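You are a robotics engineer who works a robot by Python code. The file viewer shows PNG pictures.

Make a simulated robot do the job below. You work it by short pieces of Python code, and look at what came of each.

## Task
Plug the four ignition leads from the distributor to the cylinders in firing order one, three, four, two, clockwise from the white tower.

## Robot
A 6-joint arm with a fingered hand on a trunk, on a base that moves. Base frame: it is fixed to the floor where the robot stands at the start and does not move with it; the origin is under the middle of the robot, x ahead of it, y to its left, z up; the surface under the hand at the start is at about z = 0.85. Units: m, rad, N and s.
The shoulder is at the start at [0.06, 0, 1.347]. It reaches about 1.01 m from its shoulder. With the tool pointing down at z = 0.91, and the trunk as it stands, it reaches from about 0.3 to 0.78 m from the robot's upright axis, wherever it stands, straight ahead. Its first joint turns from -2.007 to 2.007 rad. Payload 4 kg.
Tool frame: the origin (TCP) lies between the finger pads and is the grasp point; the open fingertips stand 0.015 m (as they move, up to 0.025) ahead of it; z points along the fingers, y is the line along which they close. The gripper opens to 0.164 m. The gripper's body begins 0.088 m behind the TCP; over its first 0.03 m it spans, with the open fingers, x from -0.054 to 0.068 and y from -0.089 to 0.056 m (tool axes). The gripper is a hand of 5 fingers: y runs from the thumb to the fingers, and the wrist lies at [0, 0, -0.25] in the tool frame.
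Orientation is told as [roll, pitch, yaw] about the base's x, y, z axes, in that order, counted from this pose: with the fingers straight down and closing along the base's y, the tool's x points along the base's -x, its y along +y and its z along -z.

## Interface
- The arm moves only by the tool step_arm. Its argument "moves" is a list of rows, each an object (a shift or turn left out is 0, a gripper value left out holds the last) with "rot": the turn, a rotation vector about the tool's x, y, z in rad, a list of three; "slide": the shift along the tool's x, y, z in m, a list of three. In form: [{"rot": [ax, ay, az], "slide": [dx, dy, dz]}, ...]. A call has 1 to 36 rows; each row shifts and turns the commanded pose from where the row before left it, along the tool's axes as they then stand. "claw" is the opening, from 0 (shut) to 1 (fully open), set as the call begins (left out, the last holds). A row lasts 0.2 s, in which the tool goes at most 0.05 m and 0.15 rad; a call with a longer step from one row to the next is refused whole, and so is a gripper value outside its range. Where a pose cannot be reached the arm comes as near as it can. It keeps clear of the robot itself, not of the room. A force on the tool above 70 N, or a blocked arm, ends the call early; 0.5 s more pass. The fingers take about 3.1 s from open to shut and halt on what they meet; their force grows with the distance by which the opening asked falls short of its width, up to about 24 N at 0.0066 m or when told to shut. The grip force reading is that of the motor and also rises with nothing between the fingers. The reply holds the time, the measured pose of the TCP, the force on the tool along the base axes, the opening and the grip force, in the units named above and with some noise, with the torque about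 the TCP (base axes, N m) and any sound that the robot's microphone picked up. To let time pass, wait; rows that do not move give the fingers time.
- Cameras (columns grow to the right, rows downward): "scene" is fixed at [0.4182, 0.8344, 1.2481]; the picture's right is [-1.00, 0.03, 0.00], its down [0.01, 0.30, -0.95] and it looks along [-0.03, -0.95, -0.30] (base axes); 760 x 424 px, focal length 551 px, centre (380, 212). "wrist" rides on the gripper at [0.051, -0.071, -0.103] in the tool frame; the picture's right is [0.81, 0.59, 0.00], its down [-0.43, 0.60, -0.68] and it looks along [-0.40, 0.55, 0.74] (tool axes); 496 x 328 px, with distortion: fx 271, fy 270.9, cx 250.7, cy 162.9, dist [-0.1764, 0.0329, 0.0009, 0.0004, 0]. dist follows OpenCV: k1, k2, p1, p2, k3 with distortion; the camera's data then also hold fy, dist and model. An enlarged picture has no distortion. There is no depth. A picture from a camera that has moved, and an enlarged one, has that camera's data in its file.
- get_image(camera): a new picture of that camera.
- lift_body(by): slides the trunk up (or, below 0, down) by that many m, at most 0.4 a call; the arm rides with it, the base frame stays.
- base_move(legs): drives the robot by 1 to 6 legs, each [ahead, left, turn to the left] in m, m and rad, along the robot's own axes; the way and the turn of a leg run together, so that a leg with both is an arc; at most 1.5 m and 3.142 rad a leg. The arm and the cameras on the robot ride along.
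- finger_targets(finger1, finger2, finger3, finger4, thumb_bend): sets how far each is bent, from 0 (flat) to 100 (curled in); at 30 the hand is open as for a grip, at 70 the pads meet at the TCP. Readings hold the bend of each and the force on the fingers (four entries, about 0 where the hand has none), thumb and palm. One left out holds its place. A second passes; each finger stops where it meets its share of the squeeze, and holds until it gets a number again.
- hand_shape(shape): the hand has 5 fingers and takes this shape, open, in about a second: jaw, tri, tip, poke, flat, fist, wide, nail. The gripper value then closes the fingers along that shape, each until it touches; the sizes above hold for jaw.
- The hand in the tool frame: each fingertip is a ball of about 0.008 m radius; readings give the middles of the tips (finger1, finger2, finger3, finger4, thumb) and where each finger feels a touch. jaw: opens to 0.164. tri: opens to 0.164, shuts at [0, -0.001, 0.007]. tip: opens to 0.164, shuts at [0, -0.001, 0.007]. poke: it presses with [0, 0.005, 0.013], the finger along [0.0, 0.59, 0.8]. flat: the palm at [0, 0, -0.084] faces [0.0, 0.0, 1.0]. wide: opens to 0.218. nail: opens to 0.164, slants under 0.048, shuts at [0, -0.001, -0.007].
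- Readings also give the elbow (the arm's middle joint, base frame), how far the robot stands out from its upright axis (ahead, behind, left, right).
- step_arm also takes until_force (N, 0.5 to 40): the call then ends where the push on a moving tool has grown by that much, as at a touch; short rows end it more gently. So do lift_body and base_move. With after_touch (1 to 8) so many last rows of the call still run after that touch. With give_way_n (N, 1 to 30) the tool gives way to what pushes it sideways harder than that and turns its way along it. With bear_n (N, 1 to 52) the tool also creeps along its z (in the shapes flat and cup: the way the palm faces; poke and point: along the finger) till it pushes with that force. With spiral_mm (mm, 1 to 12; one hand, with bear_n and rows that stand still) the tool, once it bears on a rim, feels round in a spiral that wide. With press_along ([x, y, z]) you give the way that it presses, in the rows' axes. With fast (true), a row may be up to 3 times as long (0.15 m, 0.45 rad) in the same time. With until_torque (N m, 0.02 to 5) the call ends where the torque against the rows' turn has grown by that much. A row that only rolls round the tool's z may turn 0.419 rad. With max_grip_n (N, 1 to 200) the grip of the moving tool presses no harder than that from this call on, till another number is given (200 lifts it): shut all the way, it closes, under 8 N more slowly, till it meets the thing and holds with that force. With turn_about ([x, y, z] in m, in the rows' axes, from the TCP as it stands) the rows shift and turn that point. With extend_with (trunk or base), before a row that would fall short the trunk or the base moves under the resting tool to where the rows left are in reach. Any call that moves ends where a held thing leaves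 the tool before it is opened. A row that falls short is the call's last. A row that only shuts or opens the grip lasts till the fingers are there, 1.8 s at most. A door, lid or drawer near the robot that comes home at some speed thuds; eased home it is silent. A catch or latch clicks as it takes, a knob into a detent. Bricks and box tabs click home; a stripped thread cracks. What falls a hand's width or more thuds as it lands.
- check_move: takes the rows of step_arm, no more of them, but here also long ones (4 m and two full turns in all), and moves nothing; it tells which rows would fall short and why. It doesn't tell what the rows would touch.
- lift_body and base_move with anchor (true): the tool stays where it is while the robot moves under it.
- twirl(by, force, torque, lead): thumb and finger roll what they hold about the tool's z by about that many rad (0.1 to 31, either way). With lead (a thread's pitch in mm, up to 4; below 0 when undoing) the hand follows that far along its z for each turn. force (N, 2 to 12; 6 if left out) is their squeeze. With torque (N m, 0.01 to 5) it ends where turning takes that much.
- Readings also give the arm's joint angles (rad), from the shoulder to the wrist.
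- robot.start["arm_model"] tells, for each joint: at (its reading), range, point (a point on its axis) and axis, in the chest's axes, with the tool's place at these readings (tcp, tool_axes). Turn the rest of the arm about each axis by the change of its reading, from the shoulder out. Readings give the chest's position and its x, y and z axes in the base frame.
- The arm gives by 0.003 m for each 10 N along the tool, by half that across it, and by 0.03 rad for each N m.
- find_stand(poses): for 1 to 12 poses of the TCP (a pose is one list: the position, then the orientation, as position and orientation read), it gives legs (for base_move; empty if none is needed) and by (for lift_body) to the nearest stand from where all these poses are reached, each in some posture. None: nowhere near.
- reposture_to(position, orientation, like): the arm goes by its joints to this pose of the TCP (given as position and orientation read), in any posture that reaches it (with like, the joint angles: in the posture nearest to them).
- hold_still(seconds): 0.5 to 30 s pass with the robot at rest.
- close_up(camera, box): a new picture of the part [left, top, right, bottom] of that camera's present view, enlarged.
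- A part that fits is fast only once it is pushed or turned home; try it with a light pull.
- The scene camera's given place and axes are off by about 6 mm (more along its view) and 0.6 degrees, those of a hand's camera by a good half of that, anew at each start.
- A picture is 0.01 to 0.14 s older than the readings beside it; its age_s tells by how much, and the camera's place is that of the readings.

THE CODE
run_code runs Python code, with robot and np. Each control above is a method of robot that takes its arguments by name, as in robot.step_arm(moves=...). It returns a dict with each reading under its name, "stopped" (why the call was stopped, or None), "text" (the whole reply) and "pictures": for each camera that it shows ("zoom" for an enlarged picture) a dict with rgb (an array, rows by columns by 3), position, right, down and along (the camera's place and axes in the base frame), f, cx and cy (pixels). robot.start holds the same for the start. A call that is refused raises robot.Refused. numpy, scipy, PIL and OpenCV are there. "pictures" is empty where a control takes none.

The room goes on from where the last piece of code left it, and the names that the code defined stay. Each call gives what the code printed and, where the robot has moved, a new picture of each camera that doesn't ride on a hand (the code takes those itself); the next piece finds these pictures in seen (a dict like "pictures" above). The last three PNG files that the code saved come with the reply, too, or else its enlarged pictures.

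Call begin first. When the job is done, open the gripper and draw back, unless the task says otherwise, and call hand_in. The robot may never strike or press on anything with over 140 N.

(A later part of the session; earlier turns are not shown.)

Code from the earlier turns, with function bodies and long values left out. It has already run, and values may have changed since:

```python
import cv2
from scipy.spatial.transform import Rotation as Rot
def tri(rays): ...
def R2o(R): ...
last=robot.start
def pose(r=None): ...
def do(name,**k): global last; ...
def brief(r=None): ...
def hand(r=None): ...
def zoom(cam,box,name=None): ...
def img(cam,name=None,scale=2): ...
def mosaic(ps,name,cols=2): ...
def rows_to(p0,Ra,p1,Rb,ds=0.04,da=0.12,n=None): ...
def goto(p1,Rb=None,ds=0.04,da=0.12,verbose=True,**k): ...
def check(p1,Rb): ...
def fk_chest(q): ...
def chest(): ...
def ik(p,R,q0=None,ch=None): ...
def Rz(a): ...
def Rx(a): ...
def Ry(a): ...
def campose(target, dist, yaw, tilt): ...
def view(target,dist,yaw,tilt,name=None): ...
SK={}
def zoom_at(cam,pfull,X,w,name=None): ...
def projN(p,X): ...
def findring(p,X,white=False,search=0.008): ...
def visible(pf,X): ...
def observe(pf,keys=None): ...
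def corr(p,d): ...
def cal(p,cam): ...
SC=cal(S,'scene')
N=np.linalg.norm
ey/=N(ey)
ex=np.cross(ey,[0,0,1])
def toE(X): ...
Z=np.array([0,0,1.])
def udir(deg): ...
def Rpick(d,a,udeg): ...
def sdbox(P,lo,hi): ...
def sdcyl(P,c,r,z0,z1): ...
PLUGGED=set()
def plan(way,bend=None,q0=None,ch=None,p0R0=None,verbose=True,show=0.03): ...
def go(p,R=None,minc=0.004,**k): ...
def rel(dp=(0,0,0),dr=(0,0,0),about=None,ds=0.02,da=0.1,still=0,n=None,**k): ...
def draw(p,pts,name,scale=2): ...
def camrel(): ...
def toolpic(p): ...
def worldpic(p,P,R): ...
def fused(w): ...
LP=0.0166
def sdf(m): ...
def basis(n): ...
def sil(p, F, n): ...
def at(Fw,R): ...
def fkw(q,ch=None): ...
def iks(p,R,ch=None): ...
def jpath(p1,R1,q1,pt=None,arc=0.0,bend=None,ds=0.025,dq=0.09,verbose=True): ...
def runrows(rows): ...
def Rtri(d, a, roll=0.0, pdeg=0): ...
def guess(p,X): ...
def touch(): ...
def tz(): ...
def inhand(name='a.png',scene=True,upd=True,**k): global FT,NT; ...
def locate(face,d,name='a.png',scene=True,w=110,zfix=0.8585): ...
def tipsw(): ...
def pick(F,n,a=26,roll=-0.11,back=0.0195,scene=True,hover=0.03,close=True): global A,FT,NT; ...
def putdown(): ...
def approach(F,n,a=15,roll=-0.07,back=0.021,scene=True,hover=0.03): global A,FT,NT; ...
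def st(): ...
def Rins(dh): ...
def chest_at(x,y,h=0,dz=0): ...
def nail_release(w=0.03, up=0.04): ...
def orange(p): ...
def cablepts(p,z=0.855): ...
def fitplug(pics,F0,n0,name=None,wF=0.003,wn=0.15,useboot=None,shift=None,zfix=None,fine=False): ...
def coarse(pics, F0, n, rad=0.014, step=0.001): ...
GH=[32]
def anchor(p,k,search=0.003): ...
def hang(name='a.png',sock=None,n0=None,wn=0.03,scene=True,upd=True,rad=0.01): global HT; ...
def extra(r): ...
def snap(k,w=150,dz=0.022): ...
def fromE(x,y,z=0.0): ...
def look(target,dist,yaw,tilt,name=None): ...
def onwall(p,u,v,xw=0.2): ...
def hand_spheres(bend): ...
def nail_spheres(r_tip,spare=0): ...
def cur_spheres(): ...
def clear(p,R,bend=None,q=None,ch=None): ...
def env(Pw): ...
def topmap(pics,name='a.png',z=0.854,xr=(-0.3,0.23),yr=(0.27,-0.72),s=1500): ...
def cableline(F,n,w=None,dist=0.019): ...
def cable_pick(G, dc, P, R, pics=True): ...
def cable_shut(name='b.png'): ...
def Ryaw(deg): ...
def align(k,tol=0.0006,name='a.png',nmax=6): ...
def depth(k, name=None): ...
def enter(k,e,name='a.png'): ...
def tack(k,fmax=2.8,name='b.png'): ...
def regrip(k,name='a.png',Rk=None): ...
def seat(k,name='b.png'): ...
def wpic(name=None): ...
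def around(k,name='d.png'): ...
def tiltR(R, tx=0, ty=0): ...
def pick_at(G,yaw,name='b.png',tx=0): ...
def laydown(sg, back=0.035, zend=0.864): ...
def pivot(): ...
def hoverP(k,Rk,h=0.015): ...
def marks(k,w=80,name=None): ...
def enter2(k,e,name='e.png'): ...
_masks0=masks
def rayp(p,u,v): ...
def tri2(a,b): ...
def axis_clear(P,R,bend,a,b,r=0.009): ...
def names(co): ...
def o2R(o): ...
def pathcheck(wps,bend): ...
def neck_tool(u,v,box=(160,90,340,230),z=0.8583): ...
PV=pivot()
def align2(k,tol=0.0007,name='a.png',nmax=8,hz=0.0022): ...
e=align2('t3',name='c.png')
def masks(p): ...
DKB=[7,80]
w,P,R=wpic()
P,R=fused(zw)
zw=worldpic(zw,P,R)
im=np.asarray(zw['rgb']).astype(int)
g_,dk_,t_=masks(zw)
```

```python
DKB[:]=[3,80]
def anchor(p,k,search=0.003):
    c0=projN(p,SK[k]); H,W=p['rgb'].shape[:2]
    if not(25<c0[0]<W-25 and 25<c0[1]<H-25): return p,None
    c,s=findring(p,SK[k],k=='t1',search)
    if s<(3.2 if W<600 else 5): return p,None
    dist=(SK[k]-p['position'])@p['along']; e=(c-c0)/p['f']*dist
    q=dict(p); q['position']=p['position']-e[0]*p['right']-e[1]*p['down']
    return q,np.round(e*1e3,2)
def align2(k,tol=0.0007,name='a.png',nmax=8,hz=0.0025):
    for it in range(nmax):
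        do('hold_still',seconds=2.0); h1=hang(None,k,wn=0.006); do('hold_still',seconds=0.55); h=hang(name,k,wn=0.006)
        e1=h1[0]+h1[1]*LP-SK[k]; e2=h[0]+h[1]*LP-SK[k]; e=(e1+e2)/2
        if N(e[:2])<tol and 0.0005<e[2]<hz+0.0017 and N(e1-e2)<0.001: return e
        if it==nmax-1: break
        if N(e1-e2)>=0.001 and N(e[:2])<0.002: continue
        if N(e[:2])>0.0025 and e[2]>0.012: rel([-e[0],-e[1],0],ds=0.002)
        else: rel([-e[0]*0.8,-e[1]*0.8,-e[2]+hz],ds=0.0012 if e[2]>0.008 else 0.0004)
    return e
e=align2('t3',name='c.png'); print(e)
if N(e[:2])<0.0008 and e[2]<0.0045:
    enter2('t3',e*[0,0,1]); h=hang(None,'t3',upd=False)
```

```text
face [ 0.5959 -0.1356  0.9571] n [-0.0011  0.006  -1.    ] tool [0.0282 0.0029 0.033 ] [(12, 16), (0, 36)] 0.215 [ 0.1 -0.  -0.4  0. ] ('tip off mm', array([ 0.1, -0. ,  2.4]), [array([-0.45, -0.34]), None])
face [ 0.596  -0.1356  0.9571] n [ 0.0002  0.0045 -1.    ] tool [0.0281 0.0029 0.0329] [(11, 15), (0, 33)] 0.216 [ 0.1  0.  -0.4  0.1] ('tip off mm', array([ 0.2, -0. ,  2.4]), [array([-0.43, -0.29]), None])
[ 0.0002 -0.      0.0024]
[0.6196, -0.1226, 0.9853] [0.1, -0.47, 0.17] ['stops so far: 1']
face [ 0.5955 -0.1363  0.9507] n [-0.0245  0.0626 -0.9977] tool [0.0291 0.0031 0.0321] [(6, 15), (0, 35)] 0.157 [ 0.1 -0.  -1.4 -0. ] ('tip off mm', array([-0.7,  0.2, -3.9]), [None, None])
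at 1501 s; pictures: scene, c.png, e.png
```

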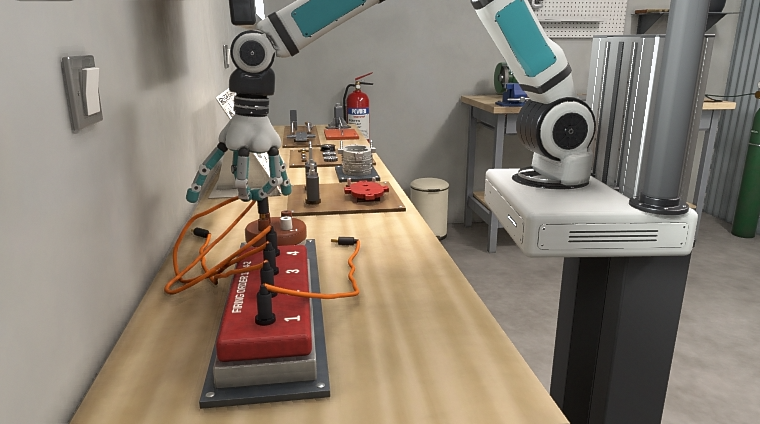

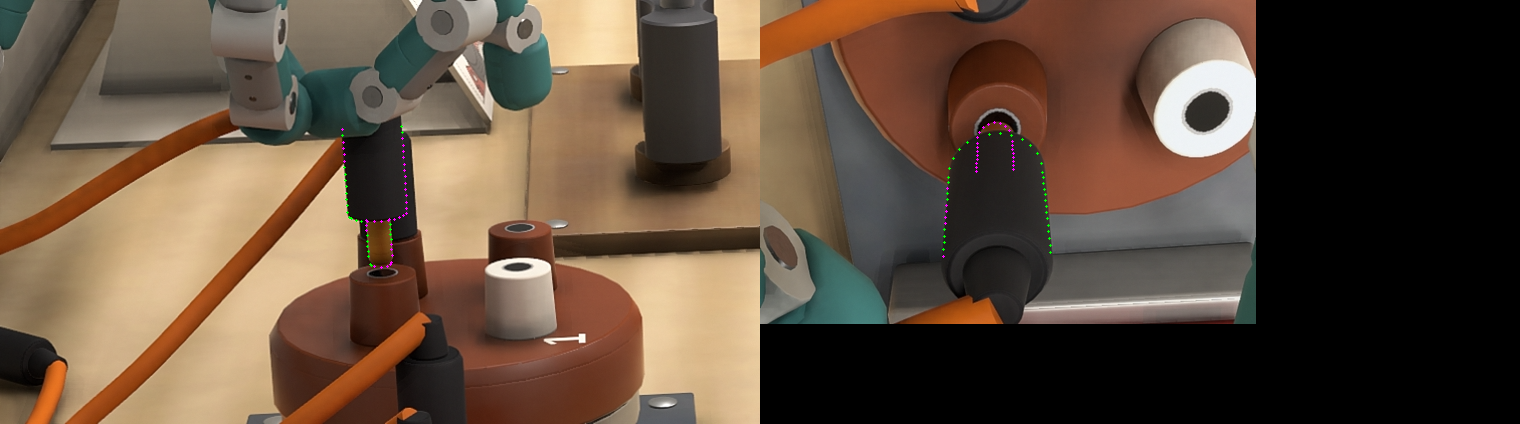

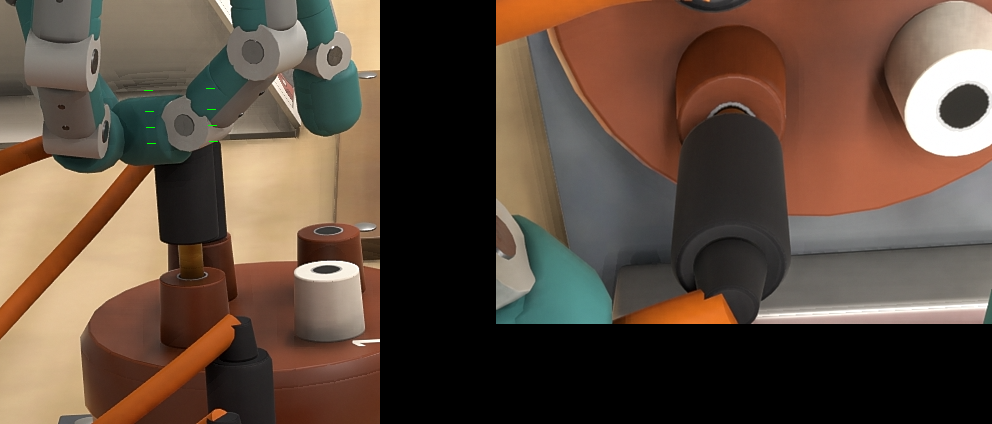

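```python
tack('t3',fmax=3.0,name='c.png')
do('step_arm',moves=[{}]*3,claw=0.012/0.164); do('step_arm',moves=[{}]*3,claw=0.034/0.164); print(last['ft_force'],toE(pose()[0]))
mosaic([depth('t3'),zoom('wrist',[150,70,350,230])],'b.png',2)
```

```text
[0.6185, -0.1222, 0.9851] [-0.03, -0.19, 0.75] [0.0, 0.0, 0.1, 0.0, 0.1, 0.0]
[0.6204, -0.1208, 0.9821] [0.12, -0.64, 1.42] [0.1, 0.0, 0.1, 0.0, 0.1, 0.1]
[0.6194, -0.1214, 0.9817] [0.0, -0.43, 1.79] [0.1, 0.0, 0.1, 0.0, 0.0, 0.0]
[0.6197, -0.1225, 0.9786] [-0.12, 0.33, 1.43] [0.1, 0.1, 0.1, 0.1, 0.0, 0.0]
[0.619, -0.1226, 0.9765] [0.04, -0.26, 2.13] [0.1, 0.0, 0.0, 0.1, 0.0, 0.1]
[0.6193, -0.1222, 0.9738] [-0.05, -0.32, 2.41] [0.0, 0.0, 0.0, 0.0, 0.0, 0.0]
[0.6213, -0.1219, 0.9773] [0.5, -0.56, 1.08]
[0.6211, -0.1225, 0.9785] [0.09, -0.16, 0.59]
[0.2, 0.0, 0.0] [ 0.0473 -0.2369  0.9782]
at 1517 s; pictures: scene, c.png, b.png
```

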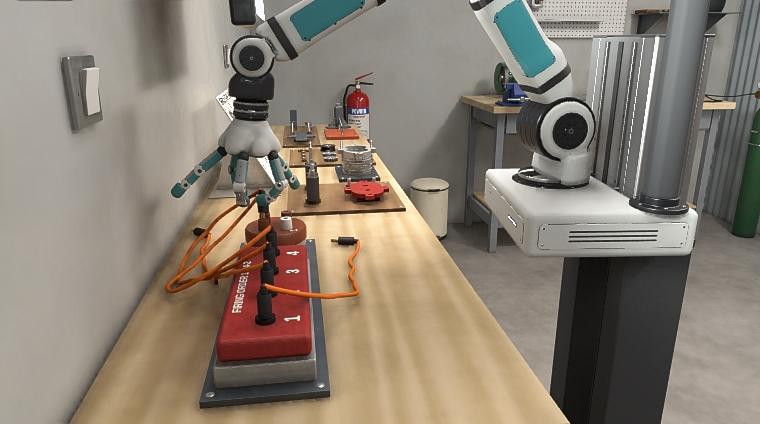

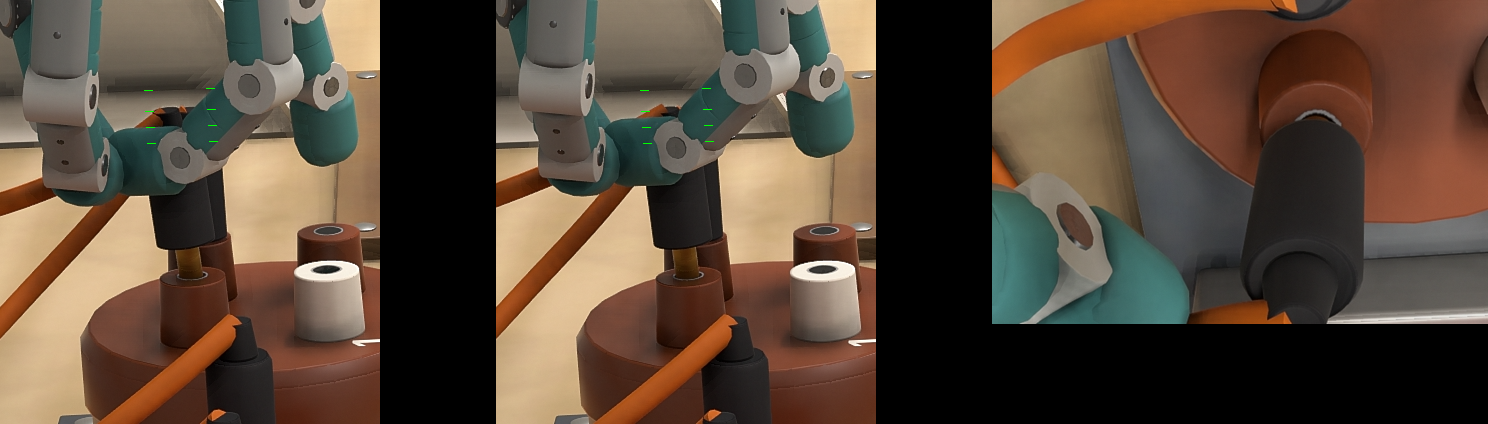

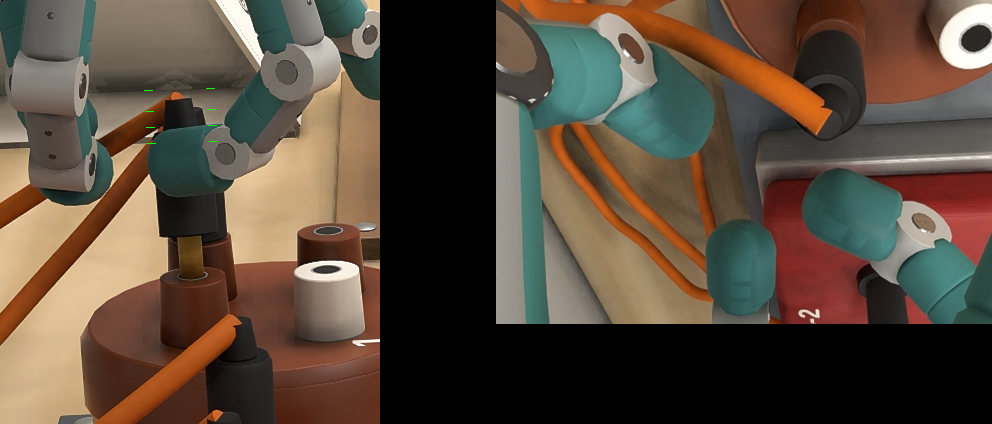

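```python
def standing(k,name='a.png',n0=None,d0=0.003):
    GH[0]=16
    w,P,R=wpic(); zw=zoom_at('wrist',w,SK[k]+Z*0.025,150); P,R=fused(zw); zw=worldpic(zw,P,R); zs=cal(zoom_at('scene',SC,SK[k]+Z*0.02,126),'scene')
    zw,an=anchor(zw,'t1' if k!='t1' and 't1' not in PLUGGED else k,0.003)
    n0=-Z if n0 is None else n0
    F0=SK[k]-n0*(LP-d0); F0=coarse([zw,zs],F0,n0,0.004)
    F,n,info=fitplug([zs,zw],F0,n0,name,wn=0.2,wF=0.004,shift=[0.0002,0.0005],fine=False); GH[0]=32
    B=np.array([ex,ey,Z]); print('tip',np.round(B@(F+n*LP-SK[k])*1e3,1),'neck',np.round(B@(F-n*0.0425-SK[k])*1e3,1),'lean',np.round(np.degrees(-B@n)[:2],1),info['used'],info['rms'],an)
    return F,n,P,R
F_,n_,P,R=standing('t3'); print(last['clock'])
```

```text
tip [0.4 2.2 0.7] neck [ -0.4 -18.8  56. ] lean [ -0.8 -20.3] [(9, 9), (0, 13)] 0.16 [-1.55  0.33]
1517.4
at 1517 s; pictures: a.png
```

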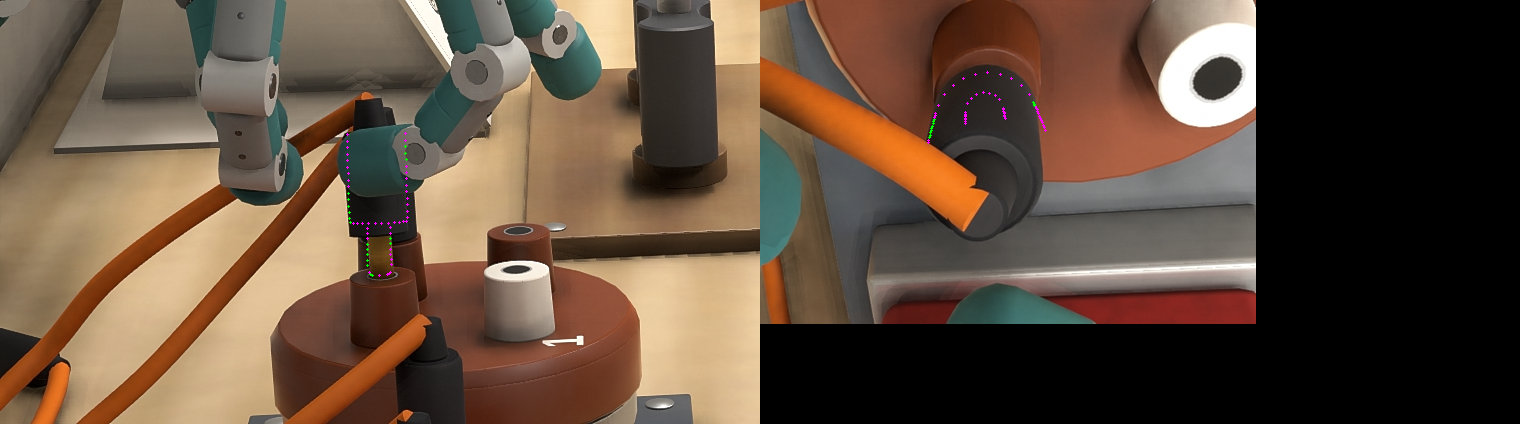

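```python
def neck_by_eye(uvw,uvs):
    X,r=tri2(rayp(ZW,*uvw),rayp(ZS,*uvs)); print('neck-SK mm',np.round(np.array([ex,ey,Z])@(X-SK['t3'])*1e3,1),np.round(r,4)); return X
P,R=fused(img('wrist')); Rg=tiltR(Ryaw(35),7,0); pa=fromE(0.0215,-0.254,1.002)
plan([(P*[1,1,0]+Z*1.002,R),(pa,Rg)])
rel(Z*(1.002-P[2]),ds=0.005)
P,R=fused(img('wrist')); rel(pa-P,Rot.from_matrix(Rg@R.T).as_rotvec(),ds=0.004,da=0.12,still=1); print(last['ft_force'])
w,P,R=wpic(); ZW=zoom_at('wrist',w,SK['t3']+Z*0.025-ey*0.008,120); P,R=fused(ZW); ZW=worldpic(ZW,P,R); ZS=cal(zoom_at('scene',SC,SK['t3']+Z*0.025,126),'scene')
print(toE(P)); mosaic([ZS,ZW],'b.png')
```

```text
[ 0.62  -0.122  1.002] q [-0.14  0.42  1.63 -0.    0.98 -2.03] margin 0.43 err 0.0 min|q6| 0.98 {'lamp1': (0.0148, 'arm')}
[ 0.597 -0.142  1.002] q [-0.11  0.34  1.75  0.    0.93 -0.62] margin 0.44 err 0.0 min|q6| 0.93 {'plug_t4': (0.0079, 'f5.2'), 'lamp1': (0.0011, 'wrist')}
[-0.8, -0.4, -0.7]
[ 0.021  -0.2535  1.002 ]
at 1522 s; pictures: scene, b.png
```

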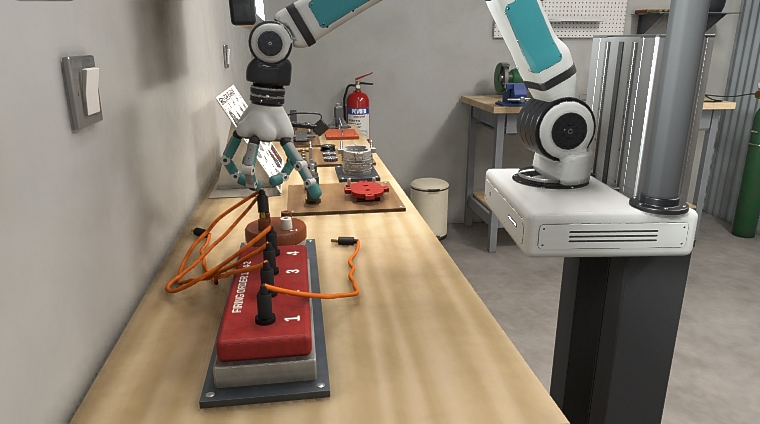

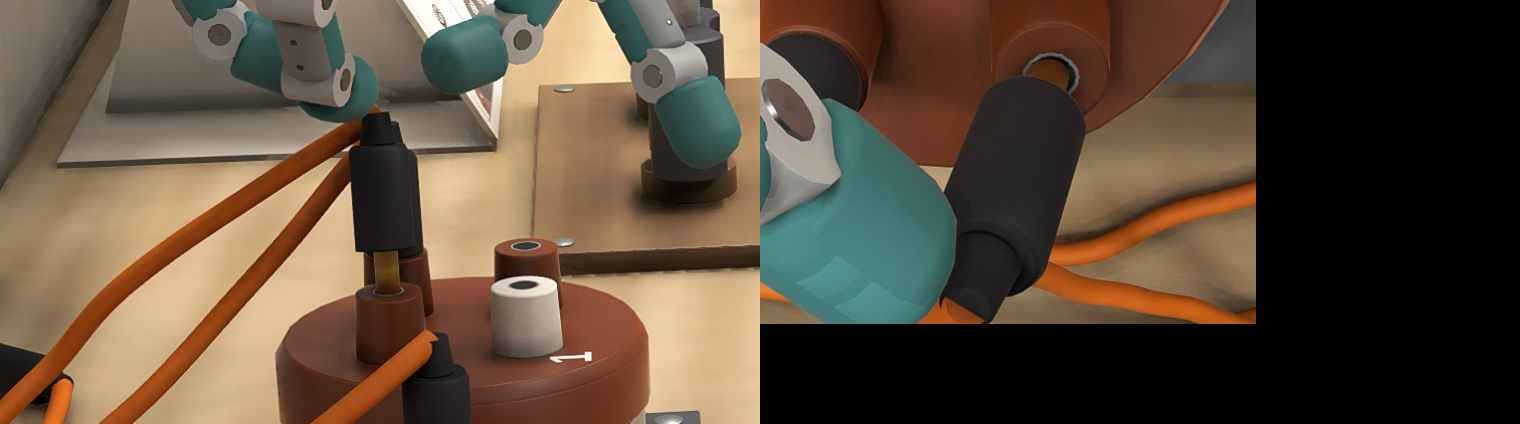

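```python
NK=neck_by_eye((968-760,305),(376,113))
AXp=NK-(SK['t3']-Z*0.001); AXp/=N(AXp); TIP=NK-AXp*0.059
GH[0]=16; F_,n_,info=fitplug([ZS,ZW],TIP+AXp*LP,-AXp,'a.png',wn=0.1,wF=0.002,shift=[0.0002,0.001],fine=True); GH[0]=32
Bm=np.array([ex,ey,Z]); print('tip',np.round(Bm@(F_+n_*LP-SK['t3'])*1e3,1),'neck',np.round(Bm@(F_-n_*0.0425-SK['t3'])*1e3,1),info['used'],info['rms'],info['shift'])
AXp=-n_; TIP=F_+n_*LP; B0=F_.copy(); B1_=F_+AXp*0.036
Rg=tiltR(Ryaw(35),3,0); Pg=TIP+AXp*0.038-Rg@np.array([0,-0.001,-0.0075])
P,R=fused(img('wrist'))
pathcheck([(P,R),(Pg*[1,1,0]+Z*0.982-ey*0.001,Rg),(Pg,Rg)],(0.0245,0)); print({k:v for k,v in clear(Pg,Rg,(0.016,27)).items() if v[0]<0.012})
```

```text
neck-SK mm [  1.2 -13.1  53. ] [0.0004 0.0004]
tip [ 0.7 -1.  -3.5] neck [ -1.7 -12.5  54.4] [(9, 11), (0, 38)] 0.122 [ 0.     -0.     -0.0002  0.0006]
[ 0.0211 -0.2547  0.992 ] {'f2': 0.0135, 'f3': 0.012, 'f5': 0.0065} {'lamp1': (0.0043, 'wrist')}
[ 0.0211 -0.2559  0.982 ] {'f2': 0.0095, 'f3': 0.0084, 'f5': 0.0041} {}
[ 0.0211 -0.2554  0.9732] {'f2': 0.0082, 'f3': 0.0077, 'f5': 0.0044} {}
[ 0.0211 -0.2549  0.9644] {'f2': 0.0069, 'f3': 0.0073, 'f5': 0.0054} {}
{'plug_t4': (0.0093, 'f5.2')}
at 1522 s; pictures: a.png
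```

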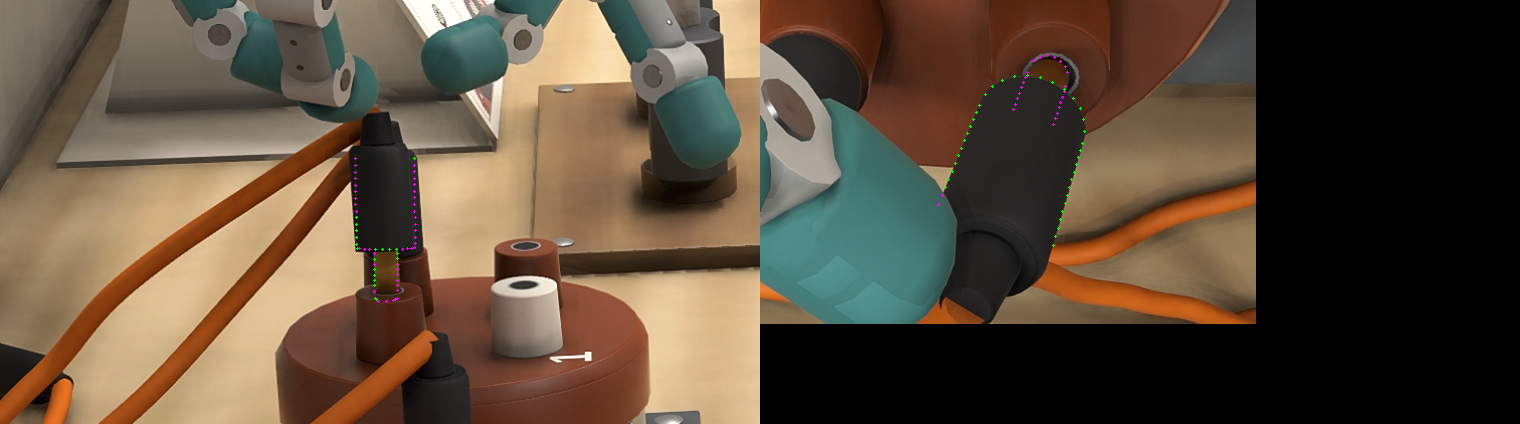

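```python
for pw in[Pg*[1,1,0]+Z*0.982-ey*0.0015,Pg]:
    P,R=fused(img('wrist')); rel(pw-P,Rot.from_matrix(Rg@R.T).as_rotvec(),ds=0.003,da=0.03,still=2); print(toE(fused(img('wrist'))[0]),last['ft_force'],last['finger forces'])
    if N(last['ft_force'])>2: break
mosaic([depth('t3'),zoom('wrist',[160,80,340,220])],'b.png')
```

```text
[ 0.0206 -0.2566  0.9821] [0.0, -0.1, -0.2] [0.0, 0.0, 0.0, 0.0, 0.1, 0.0]
[ 0.0213 -0.2537  0.9642] [0.2, -0.2, -0.2] [0.0, 0.0, 0.0, 0.1, 0.1, 0.0]
at 1525 s; pictures: scene, b.png
```

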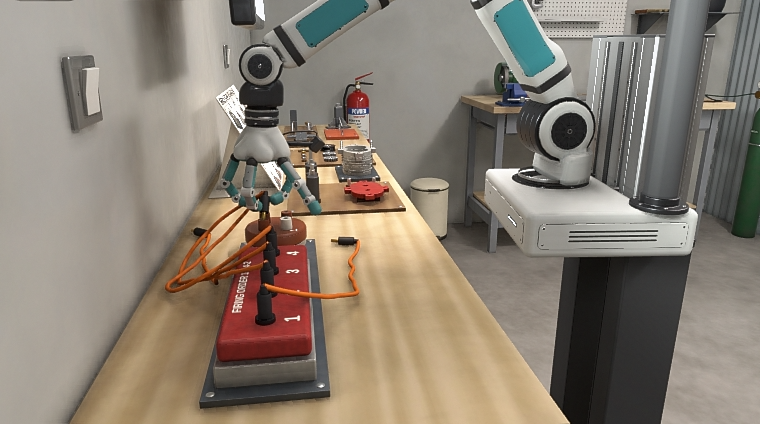

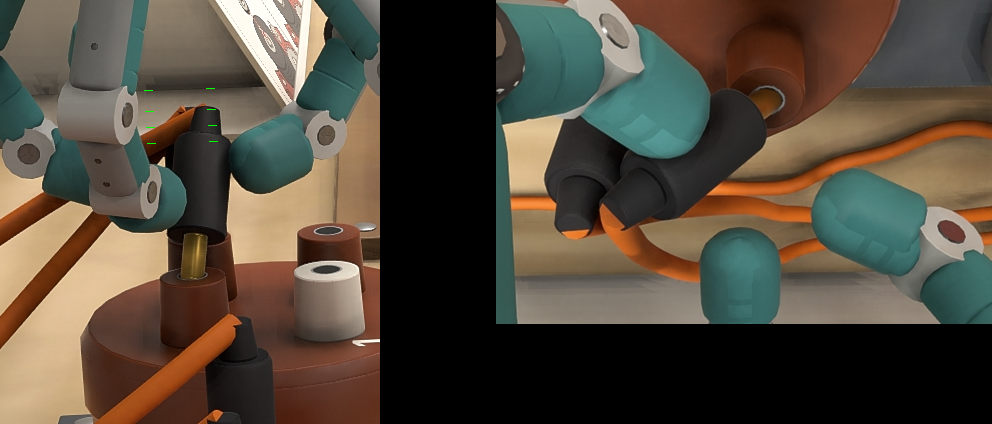

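```python
w,P,R=wpic(); ZW=zoom_at('wrist',w,SK['t3']+Z*0.022-ey*0.016,140); P,R=fused(ZW); ZW=worldpic(ZW,P,R); ZS=cal(zoom_at('scene',SC,SK['t3']+Z*0.025,126),'scene')
AXp=ex*-0.06+ey*-0.58+Z*0.81; AXp/=N(AXp); TIP=SK['t3']-Z*0.001
GH[0]=25; F_,n_,info=fitplug([ZW,ZS],TIP+AXp*LP,-AXp,'a.png',wn=0.15,wF=0.002,shift=[0.0005,0.0002],useboot=[True,False]); GH[0]=32
print('tip',np.round(Bm@(F_+n_*LP-SK['t3'])*1e3,1),'neck',np.round(Bm@(F_-n_*0.0425-SK['t3'])*1e3,1),info['used'],info['rms'],info['shift'])
AXp=-n_; TIP=F_+n_*LP; B0=F_.copy(); B1_=F_+AXp*0.032
Rg=tiltR(Ryaw(28),2,0); Pg=TIP+AXp*0.029-Rg@np.array([0,-0.001,-0.0075])
pathcheck([(P,R),(P-ex*0.003,Rg),(Pg+ey*0.006-ex*0.002+Z*0.001,Rg),(Pg,Rg)],(0.0245,0)); print({k:v for k,v in clear(Pg,Rg,(0.016,27)).items() if v[0]<0.012})
```

```text
tip [-0.2  1.  -1.2] neck [ -7.6 -32.8  46.7] [(9, 23), (15, 0)] 0.1 [ 0.0001 -0.0002 -0.     -0.    ]
[ 0.0198 -0.2537  0.9642] {'f2': 0.0162, 'f3': 0.0123, 'f5': -0.0009} {}
[ 0.0183 -0.2537  0.9642] {'f2': 0.0157, 'f3': 0.0104, 'f5': 0.0016} {}
[ 0.0172 -0.2549  0.9591] {'f2': 0.0115, 'f3': 0.0076, 'f5': 0.0027} {}
[ 0.0161 -0.2562  0.954 ] {'f2': 0.0076, 'f3': 0.0052, 'f5': 0.0045} {}
[ 0.0171 -0.2592  0.9535] {'f2': 0.0053, 'f3': 0.0061, 'f5': 0.0041} {}
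[ 0.0181 -0.2622  0.953 ] {'f2': 0.0032, 'f3': 0.0073, 'f5': 0.004} {}
{'plug_t4': (0.0071, 'f5.tip')}
at 1525 s; pictures: a.png
```

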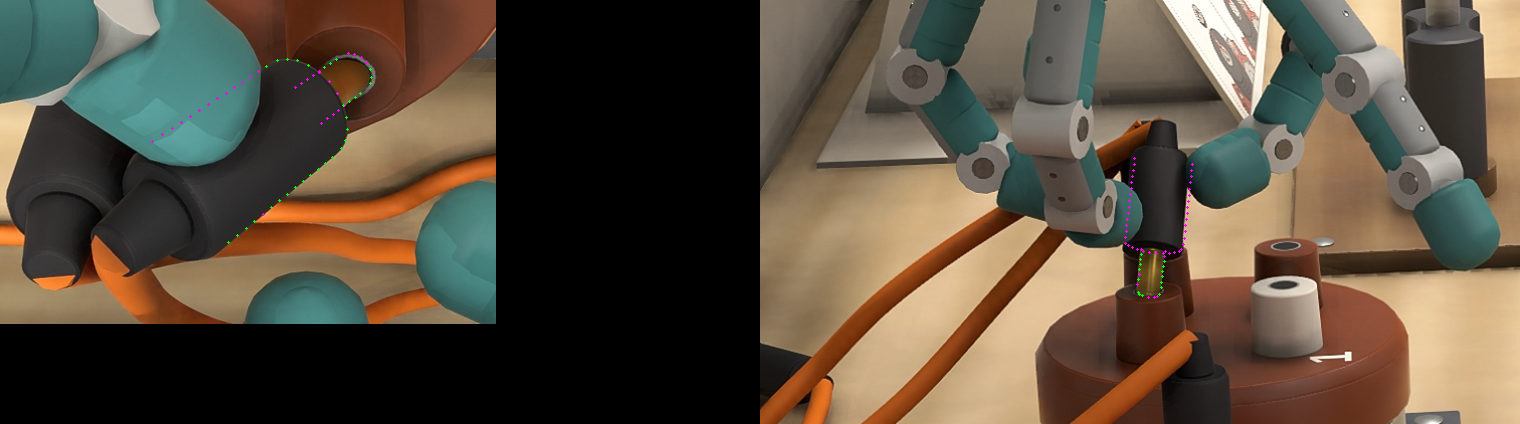

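```python
Pg=TIP+AXp*0.0315-Rg@np.array([0,-0.001,-0.0075]); ok=True
for pw in[P-ex*0.003,Pg+ey*0.006-ex*0.002+Z*0.001,Pg]:
    P,R=fused(img('wrist')); rel(pw-P,Rot.from_matrix(Rg@R.T).as_rotvec(),ds=0.003,da=0.05,still=1); print(toE(fused(img('wrist'))[0]),last['ft_force'],last['finger forces'])
    if N(last['ft_force'])>2.2: ok=False; break
ps=[depth('t3'),zoom('wrist',[160,80,340,220])]
if ok:
    r=do('step_arm',moves=[{}]*6,claw=0,max_grip_n=5); st(); print(last['gripper_width'])
ps+=[depth('t3'),zoom('wrist',[160,80,340,220])]; mosaic(ps,'b.png')
```

```text
[ 0.0192 -0.2542  0.9644] [-1.0, -0.3, -0.1] [0.0, 0.0, 0.0, 0.1, 0.0, 0.0]
[ 0.0162 -0.2575  0.9547] [0.1, -0.6, -0.3] [0.0, 0.0, 0.0, 0.0, 0.0, 0.0]
[ 0.0164 -0.2644  0.9553] [-0.8, 0.5, 0.1] [0.0, 0.0, 0.1, 0.0, 0.0, 0.0]
F [1.3, 2.57, 1.38] bend [23.0, 71.0, 72.0, 22.0, 60.0] ff [0.1, 4.6, 2.4, 0.0, 3.0, 0.0] tips [[0.0108, 0.016, -0.0072], [-0.0084, 0.0133, -0.007], [-0.0008, -0.0167, -0.0078]]
['touch: [-, [0.008, 0.0119, -0.0001], [-0.0045, 0.0082, -0.0078], -, [-0.0023, -0.0111, -0.0089]]']
0.0182
at 1531 s; pictures: scene, b.png
```

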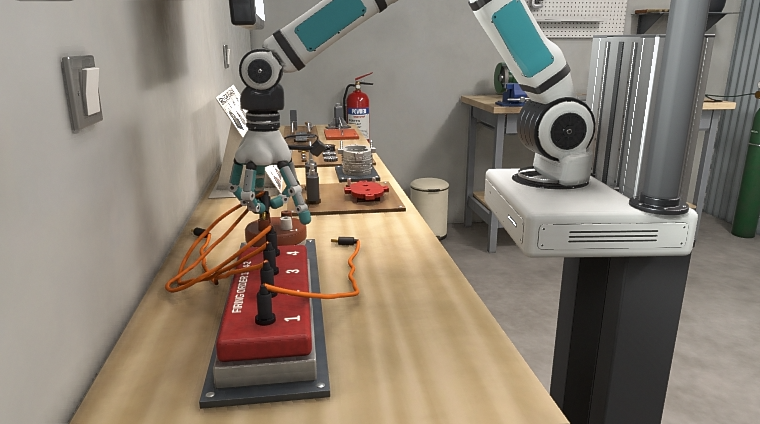

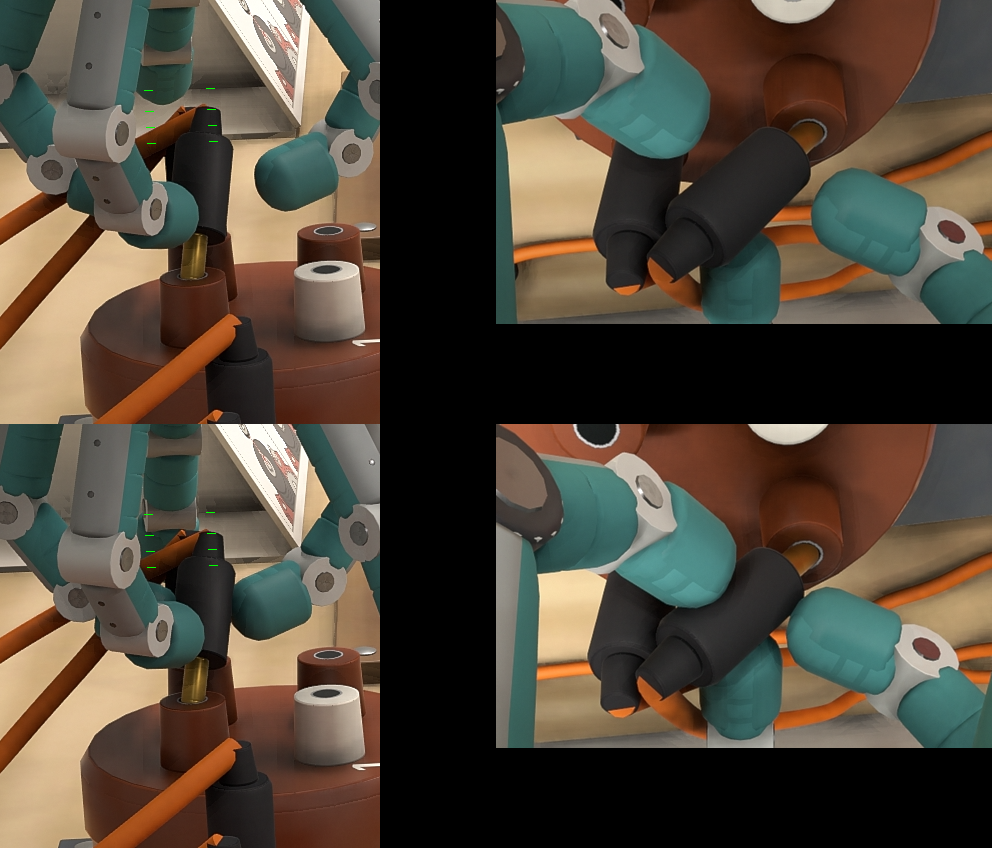

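```python
def upright(th,dep,L=0.0315,dirv=None):
    dirv=(-0.2*ex-0.98*ey) if dirv is None else dirv
    c_=SK['t3']-Z*dep+L*(dirv*np.sin(np.radians(th))+Z*np.cos(np.radians(th)))
    P,R=fused(img('wrist')); d=c_-(P+R@np.array([0,-0.0008,-0.0075])); rel(d,ds=0.001,still=2); r=do('hold_still',seconds=0.5)
    print(th,np.round(d*1e3,1),r['mean force'],r['finger forces'],last['gripper_width']); return N(r['mean force'])
ps=[]
for th,dep in[(27,0.002),(20,0.0028)]:
    f_=upright(th,dep); ps+=[depth('t3'),zoom('wrist',[160,80,340,220])]
    if f_>5: break
mosaic(ps,'a.png')
```

```text
27 [2.3 2.2 1.5] [0.03, -0.18, 0.0] [0.0, 0.5, 1.8, 0.1, 2.4, 0.0] 0.0191
20 [-0.7  4.3 -0.4] [0.54, -0.45, 1.36] [0.1, 1.0, 1.0, 0.0, 1.4, 0.0] 0.0174
at 1535 s; pictures: scene, a.png
```

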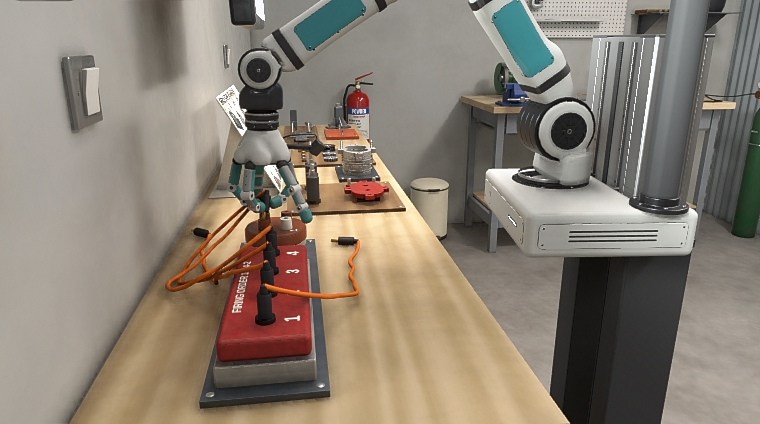

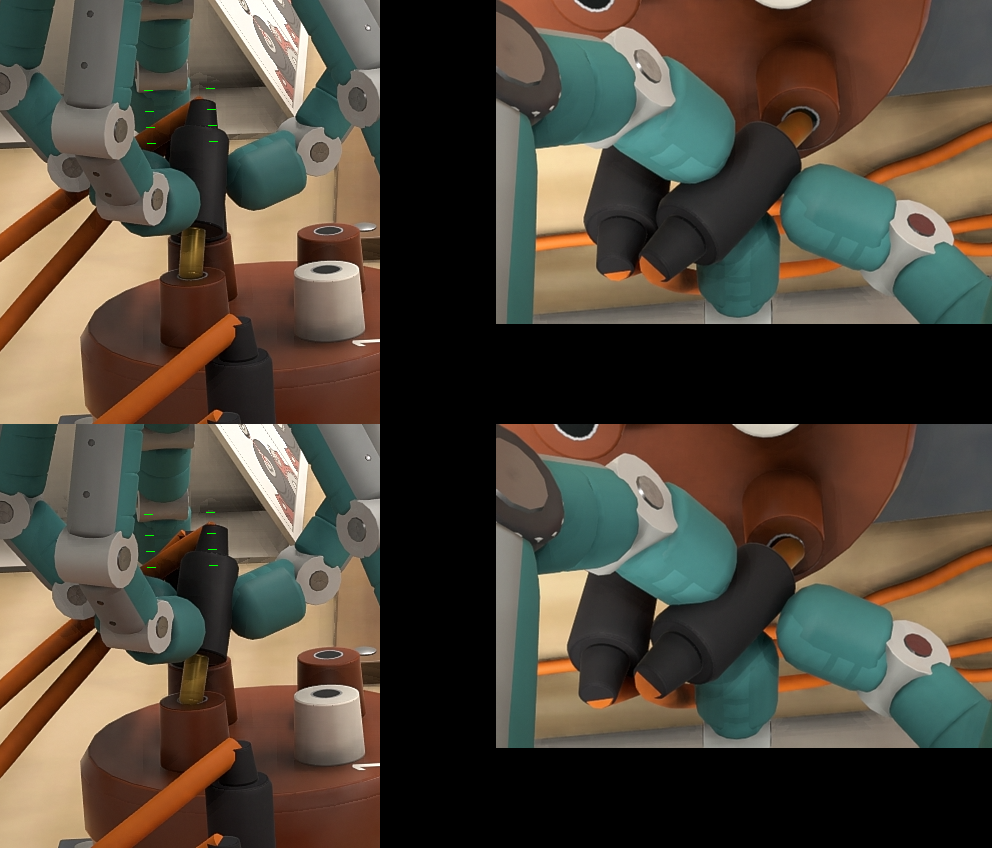

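```python
def heldfit(k,name='a.png',ax0=None,tip0=None):
    w,P,R=wpic(); zw=zoom_at('wrist',w,SK[k]+Z*0.012,110); P,R=fused(zw); zw=worldpic(zw,P,R); zs=cal(zoom_at('scene',SC,SK[k]+Z*0.02,126),'scene')
    zw,an=anchor(zw,k,0.002)
    GH[0]=25; F,n,info=fitplug([zw,zs],tip0+ax0*LP,-ax0,name,wn=0.15,wF=0.003,shift=[0.0005,0.0002],useboot=[True,False]); GH[0]=32
    print('tip',np.round(Bm@(F+n*LP-SK[k])*1e3,1),'axis',np.round(-Bm@n,3),'lean',np.degrees(np.arccos(-n[2])).round(1),'face tool',R.T@(F-P),info['used'],info['rms'],an)
    return F,n,P,R
F_,n_,P,R=heldfit('t3',ax0=(-0.17*ex-0.47*ey+0.866*Z),tip0=SK['t3']+ey*0.003)
```

```text
tip [ 0.2  2.2 -2.2] axis [-0.156 -0.531  0.833] lean 33.6 face tool [0.0039 0.0022 0.0061] [(6, 11), (21, 0)] 0.129 None
at 1535 s; pictures: a.png
```

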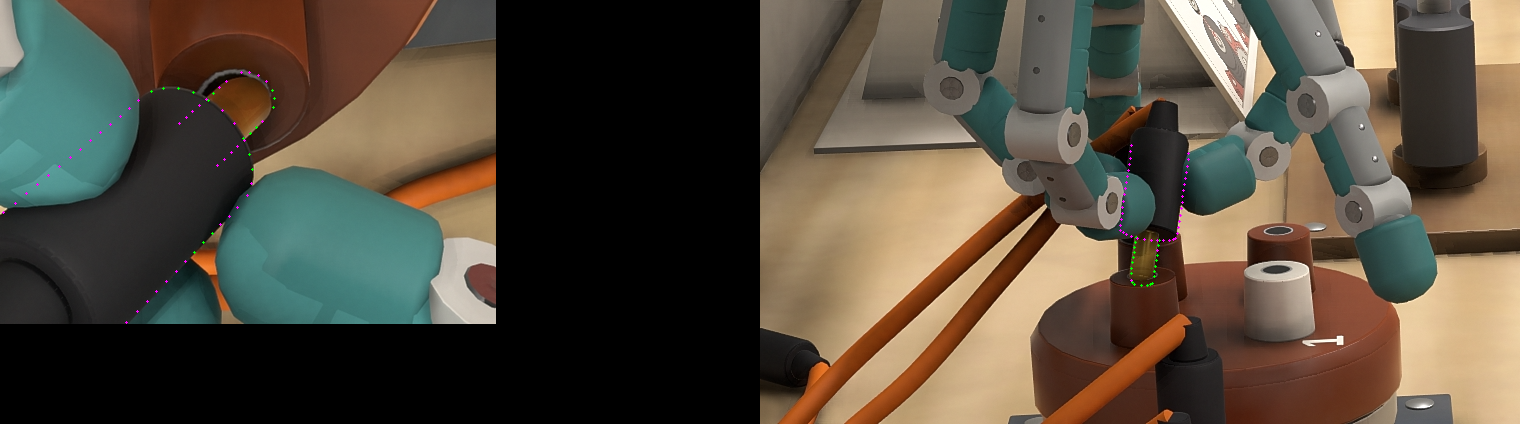

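```python
rel(-ey*0.001,ds=0.0005,still=1)
r=do('step_arm',moves=[{}]*4,claw=0,max_grip_n=10); st(); print(last['gripper_width'])
w,P,R=wpic(); ZW=zoom_at('wrist',w,SK['t3']+Z*0.022-ey*0.01,150); P,R=fused(ZW); ZW=worldpic(ZW,P,R); ZS=cal(zoom_at('scene',SC,SK['t3']+Z*0.025,126),'scene')
mosaic([ZS,cv2.resize(np.asarray(ZW['rgb']).astype(np.uint8),None,fx=1.5,fy=1.5,interpolation=cv2.INTER_CUBIC)],'b.png')
```

```text
F [0.24, 0.49, 0.64] bend [27.0, 73.0, 73.0, 26.0, 61.0] ff [0.1, 3.4, 2.8, 0.0, 3.5, 0.0] tips [[0.0088, 0.0119, -0.0097], [-0.0089, 0.0114, -0.0078], [0.0001, -0.0143, -0.0078]]
['touch: [-, [0.0066, 0.0084, -0.0008], [-0.0048, 0.0061, -0.0072], -, [-0.0013, -0.012, -0.0072]]']
0.014
at 1538 s; pictures: scene, b.png
```

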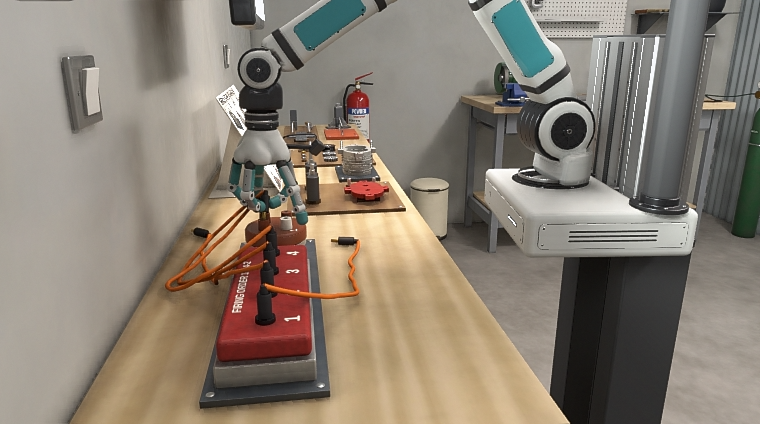

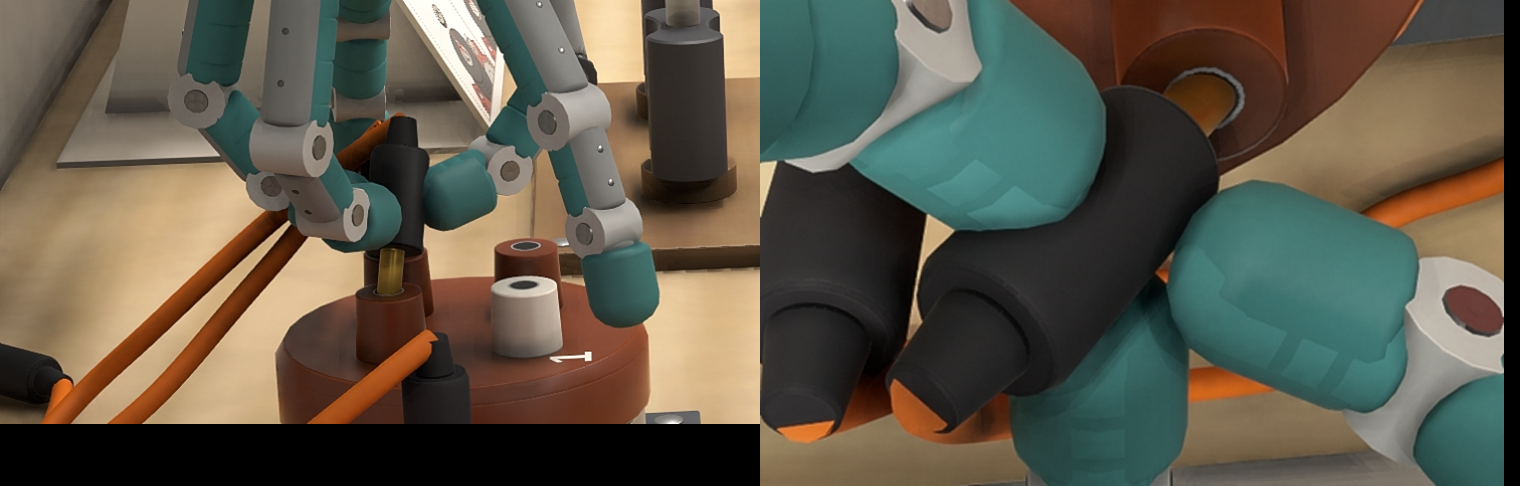

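```python
rel(-ey*0.003,ds=0.001,still=1)
do('step_arm',moves=[{}]*4,claw=0.031/0.164); st()
w,P,R=wpic(); ZW=zoom_at('wrist',w,SK['t3']+Z*0.022-ey*0.016,140); P,R=fused(ZW); ZW=worldpic(ZW,P,R); ZS=cal(zoom_at('scene',SC,SK['t3']+Z*0.025,126),'scene')
AXp=ex*-0.12+ey*-0.57+Z*0.81; AXp/=N(AXp); TIP=SK['t3']-Z*0.001+ey*0.001
GH[0]=25; F_,n_,info=fitplug([ZW,ZS],TIP+AXp*LP,-AXp,'a.png',wn=0.15,wF=0.002,shift=[0.0005,0.0002],useboot=[True,False]); GH[0]=32
print('tip',np.round(Bm@(F_+n_*LP-SK['t3'])*1e3,1),'neck',np.round(Bm@(F_-n_*0.0425-SK['t3'])*1e3,1),info['used'],info['rms'],info['shift'])
AXp=-n_; TIP=F_+n_*LP; B0=F_.copy(); B1_=F_+AXp*0.032
for yw in(-5,3,10):
    Rg=tiltR(Ryaw(yw),1,0); Pg=TIP+AXp*0.030-Rg@np.array([0,-0.001,-0.0075]); print(yw)
    pathcheck([(P,R),(Pg,Rg)],(0.0228,0)); print({k:v for k,v in clear(Pg,Rg,(0.016,27)).items() if v[0]<0.012})
```

```text
F [0.38, 0.37, -0.03] bend [0.0, 68.0, 68.0, 0.0, 57.0] ff [0.0, 0.0, 0.0, 0.0, 0.0, 0.1] tips [[0.0135, 0.0193, -0.0065], [-0.0136, 0.0192, -0.0087], [0.001, -0.0229, -0.0068]]
[]
tip [-0.2  0.9 -1.9] neck [ -9.7 -32.5  46. ] [(8, 27), (16, 0)] 0.104 [ 0.0001 -0.0002  0.     -0.    ]
-5
[ 0.0177 -0.2625  0.9552] {'f2': 0.0042, 'f3': 0.0061, 'f5': 0.0018} {'plug_t4': (0.0059, 'f3.tip')}
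[ 0.0169 -0.2632  0.9531] {'f2': 0.0036, 'f3': 0.0049, 'f5': 0.0037} {'plug_t4': (-0.0015, 'f3.tip')}
{'plug_t4': (-0.0018, 'f3.2')}
3
[ 0.0177 -0.2624  0.9552] {'f2': 0.004, 'f3': 0.0063, 'f5': 0.0015} {'plug_t4': (0.0074, 'f3.tip')}
[ 0.0169 -0.263   0.9531] {'f2': 0.003, 'f3': 0.0053, 'f5': 0.0035} {'plug_t4': (0.0017, 'f3.tip')}
{'plug_t4': (0.0009, 'f3.tip')}
10
[ 0.0177 -0.2624  0.9552] {'f2': 0.0038, 'f3': 0.0064, 'f5': 0.0012} {}
[ 0.0169 -0.2629  0.9531] {'f2': 0.0024, 'f3': 0.0055, 'f5': 0.0031} {'plug_t4': (0.0044, 'f3.tip')}
{'plug_t4': (0.0029, 'f3.tip')}
at 1541 s; pictures: scene, a.png
```

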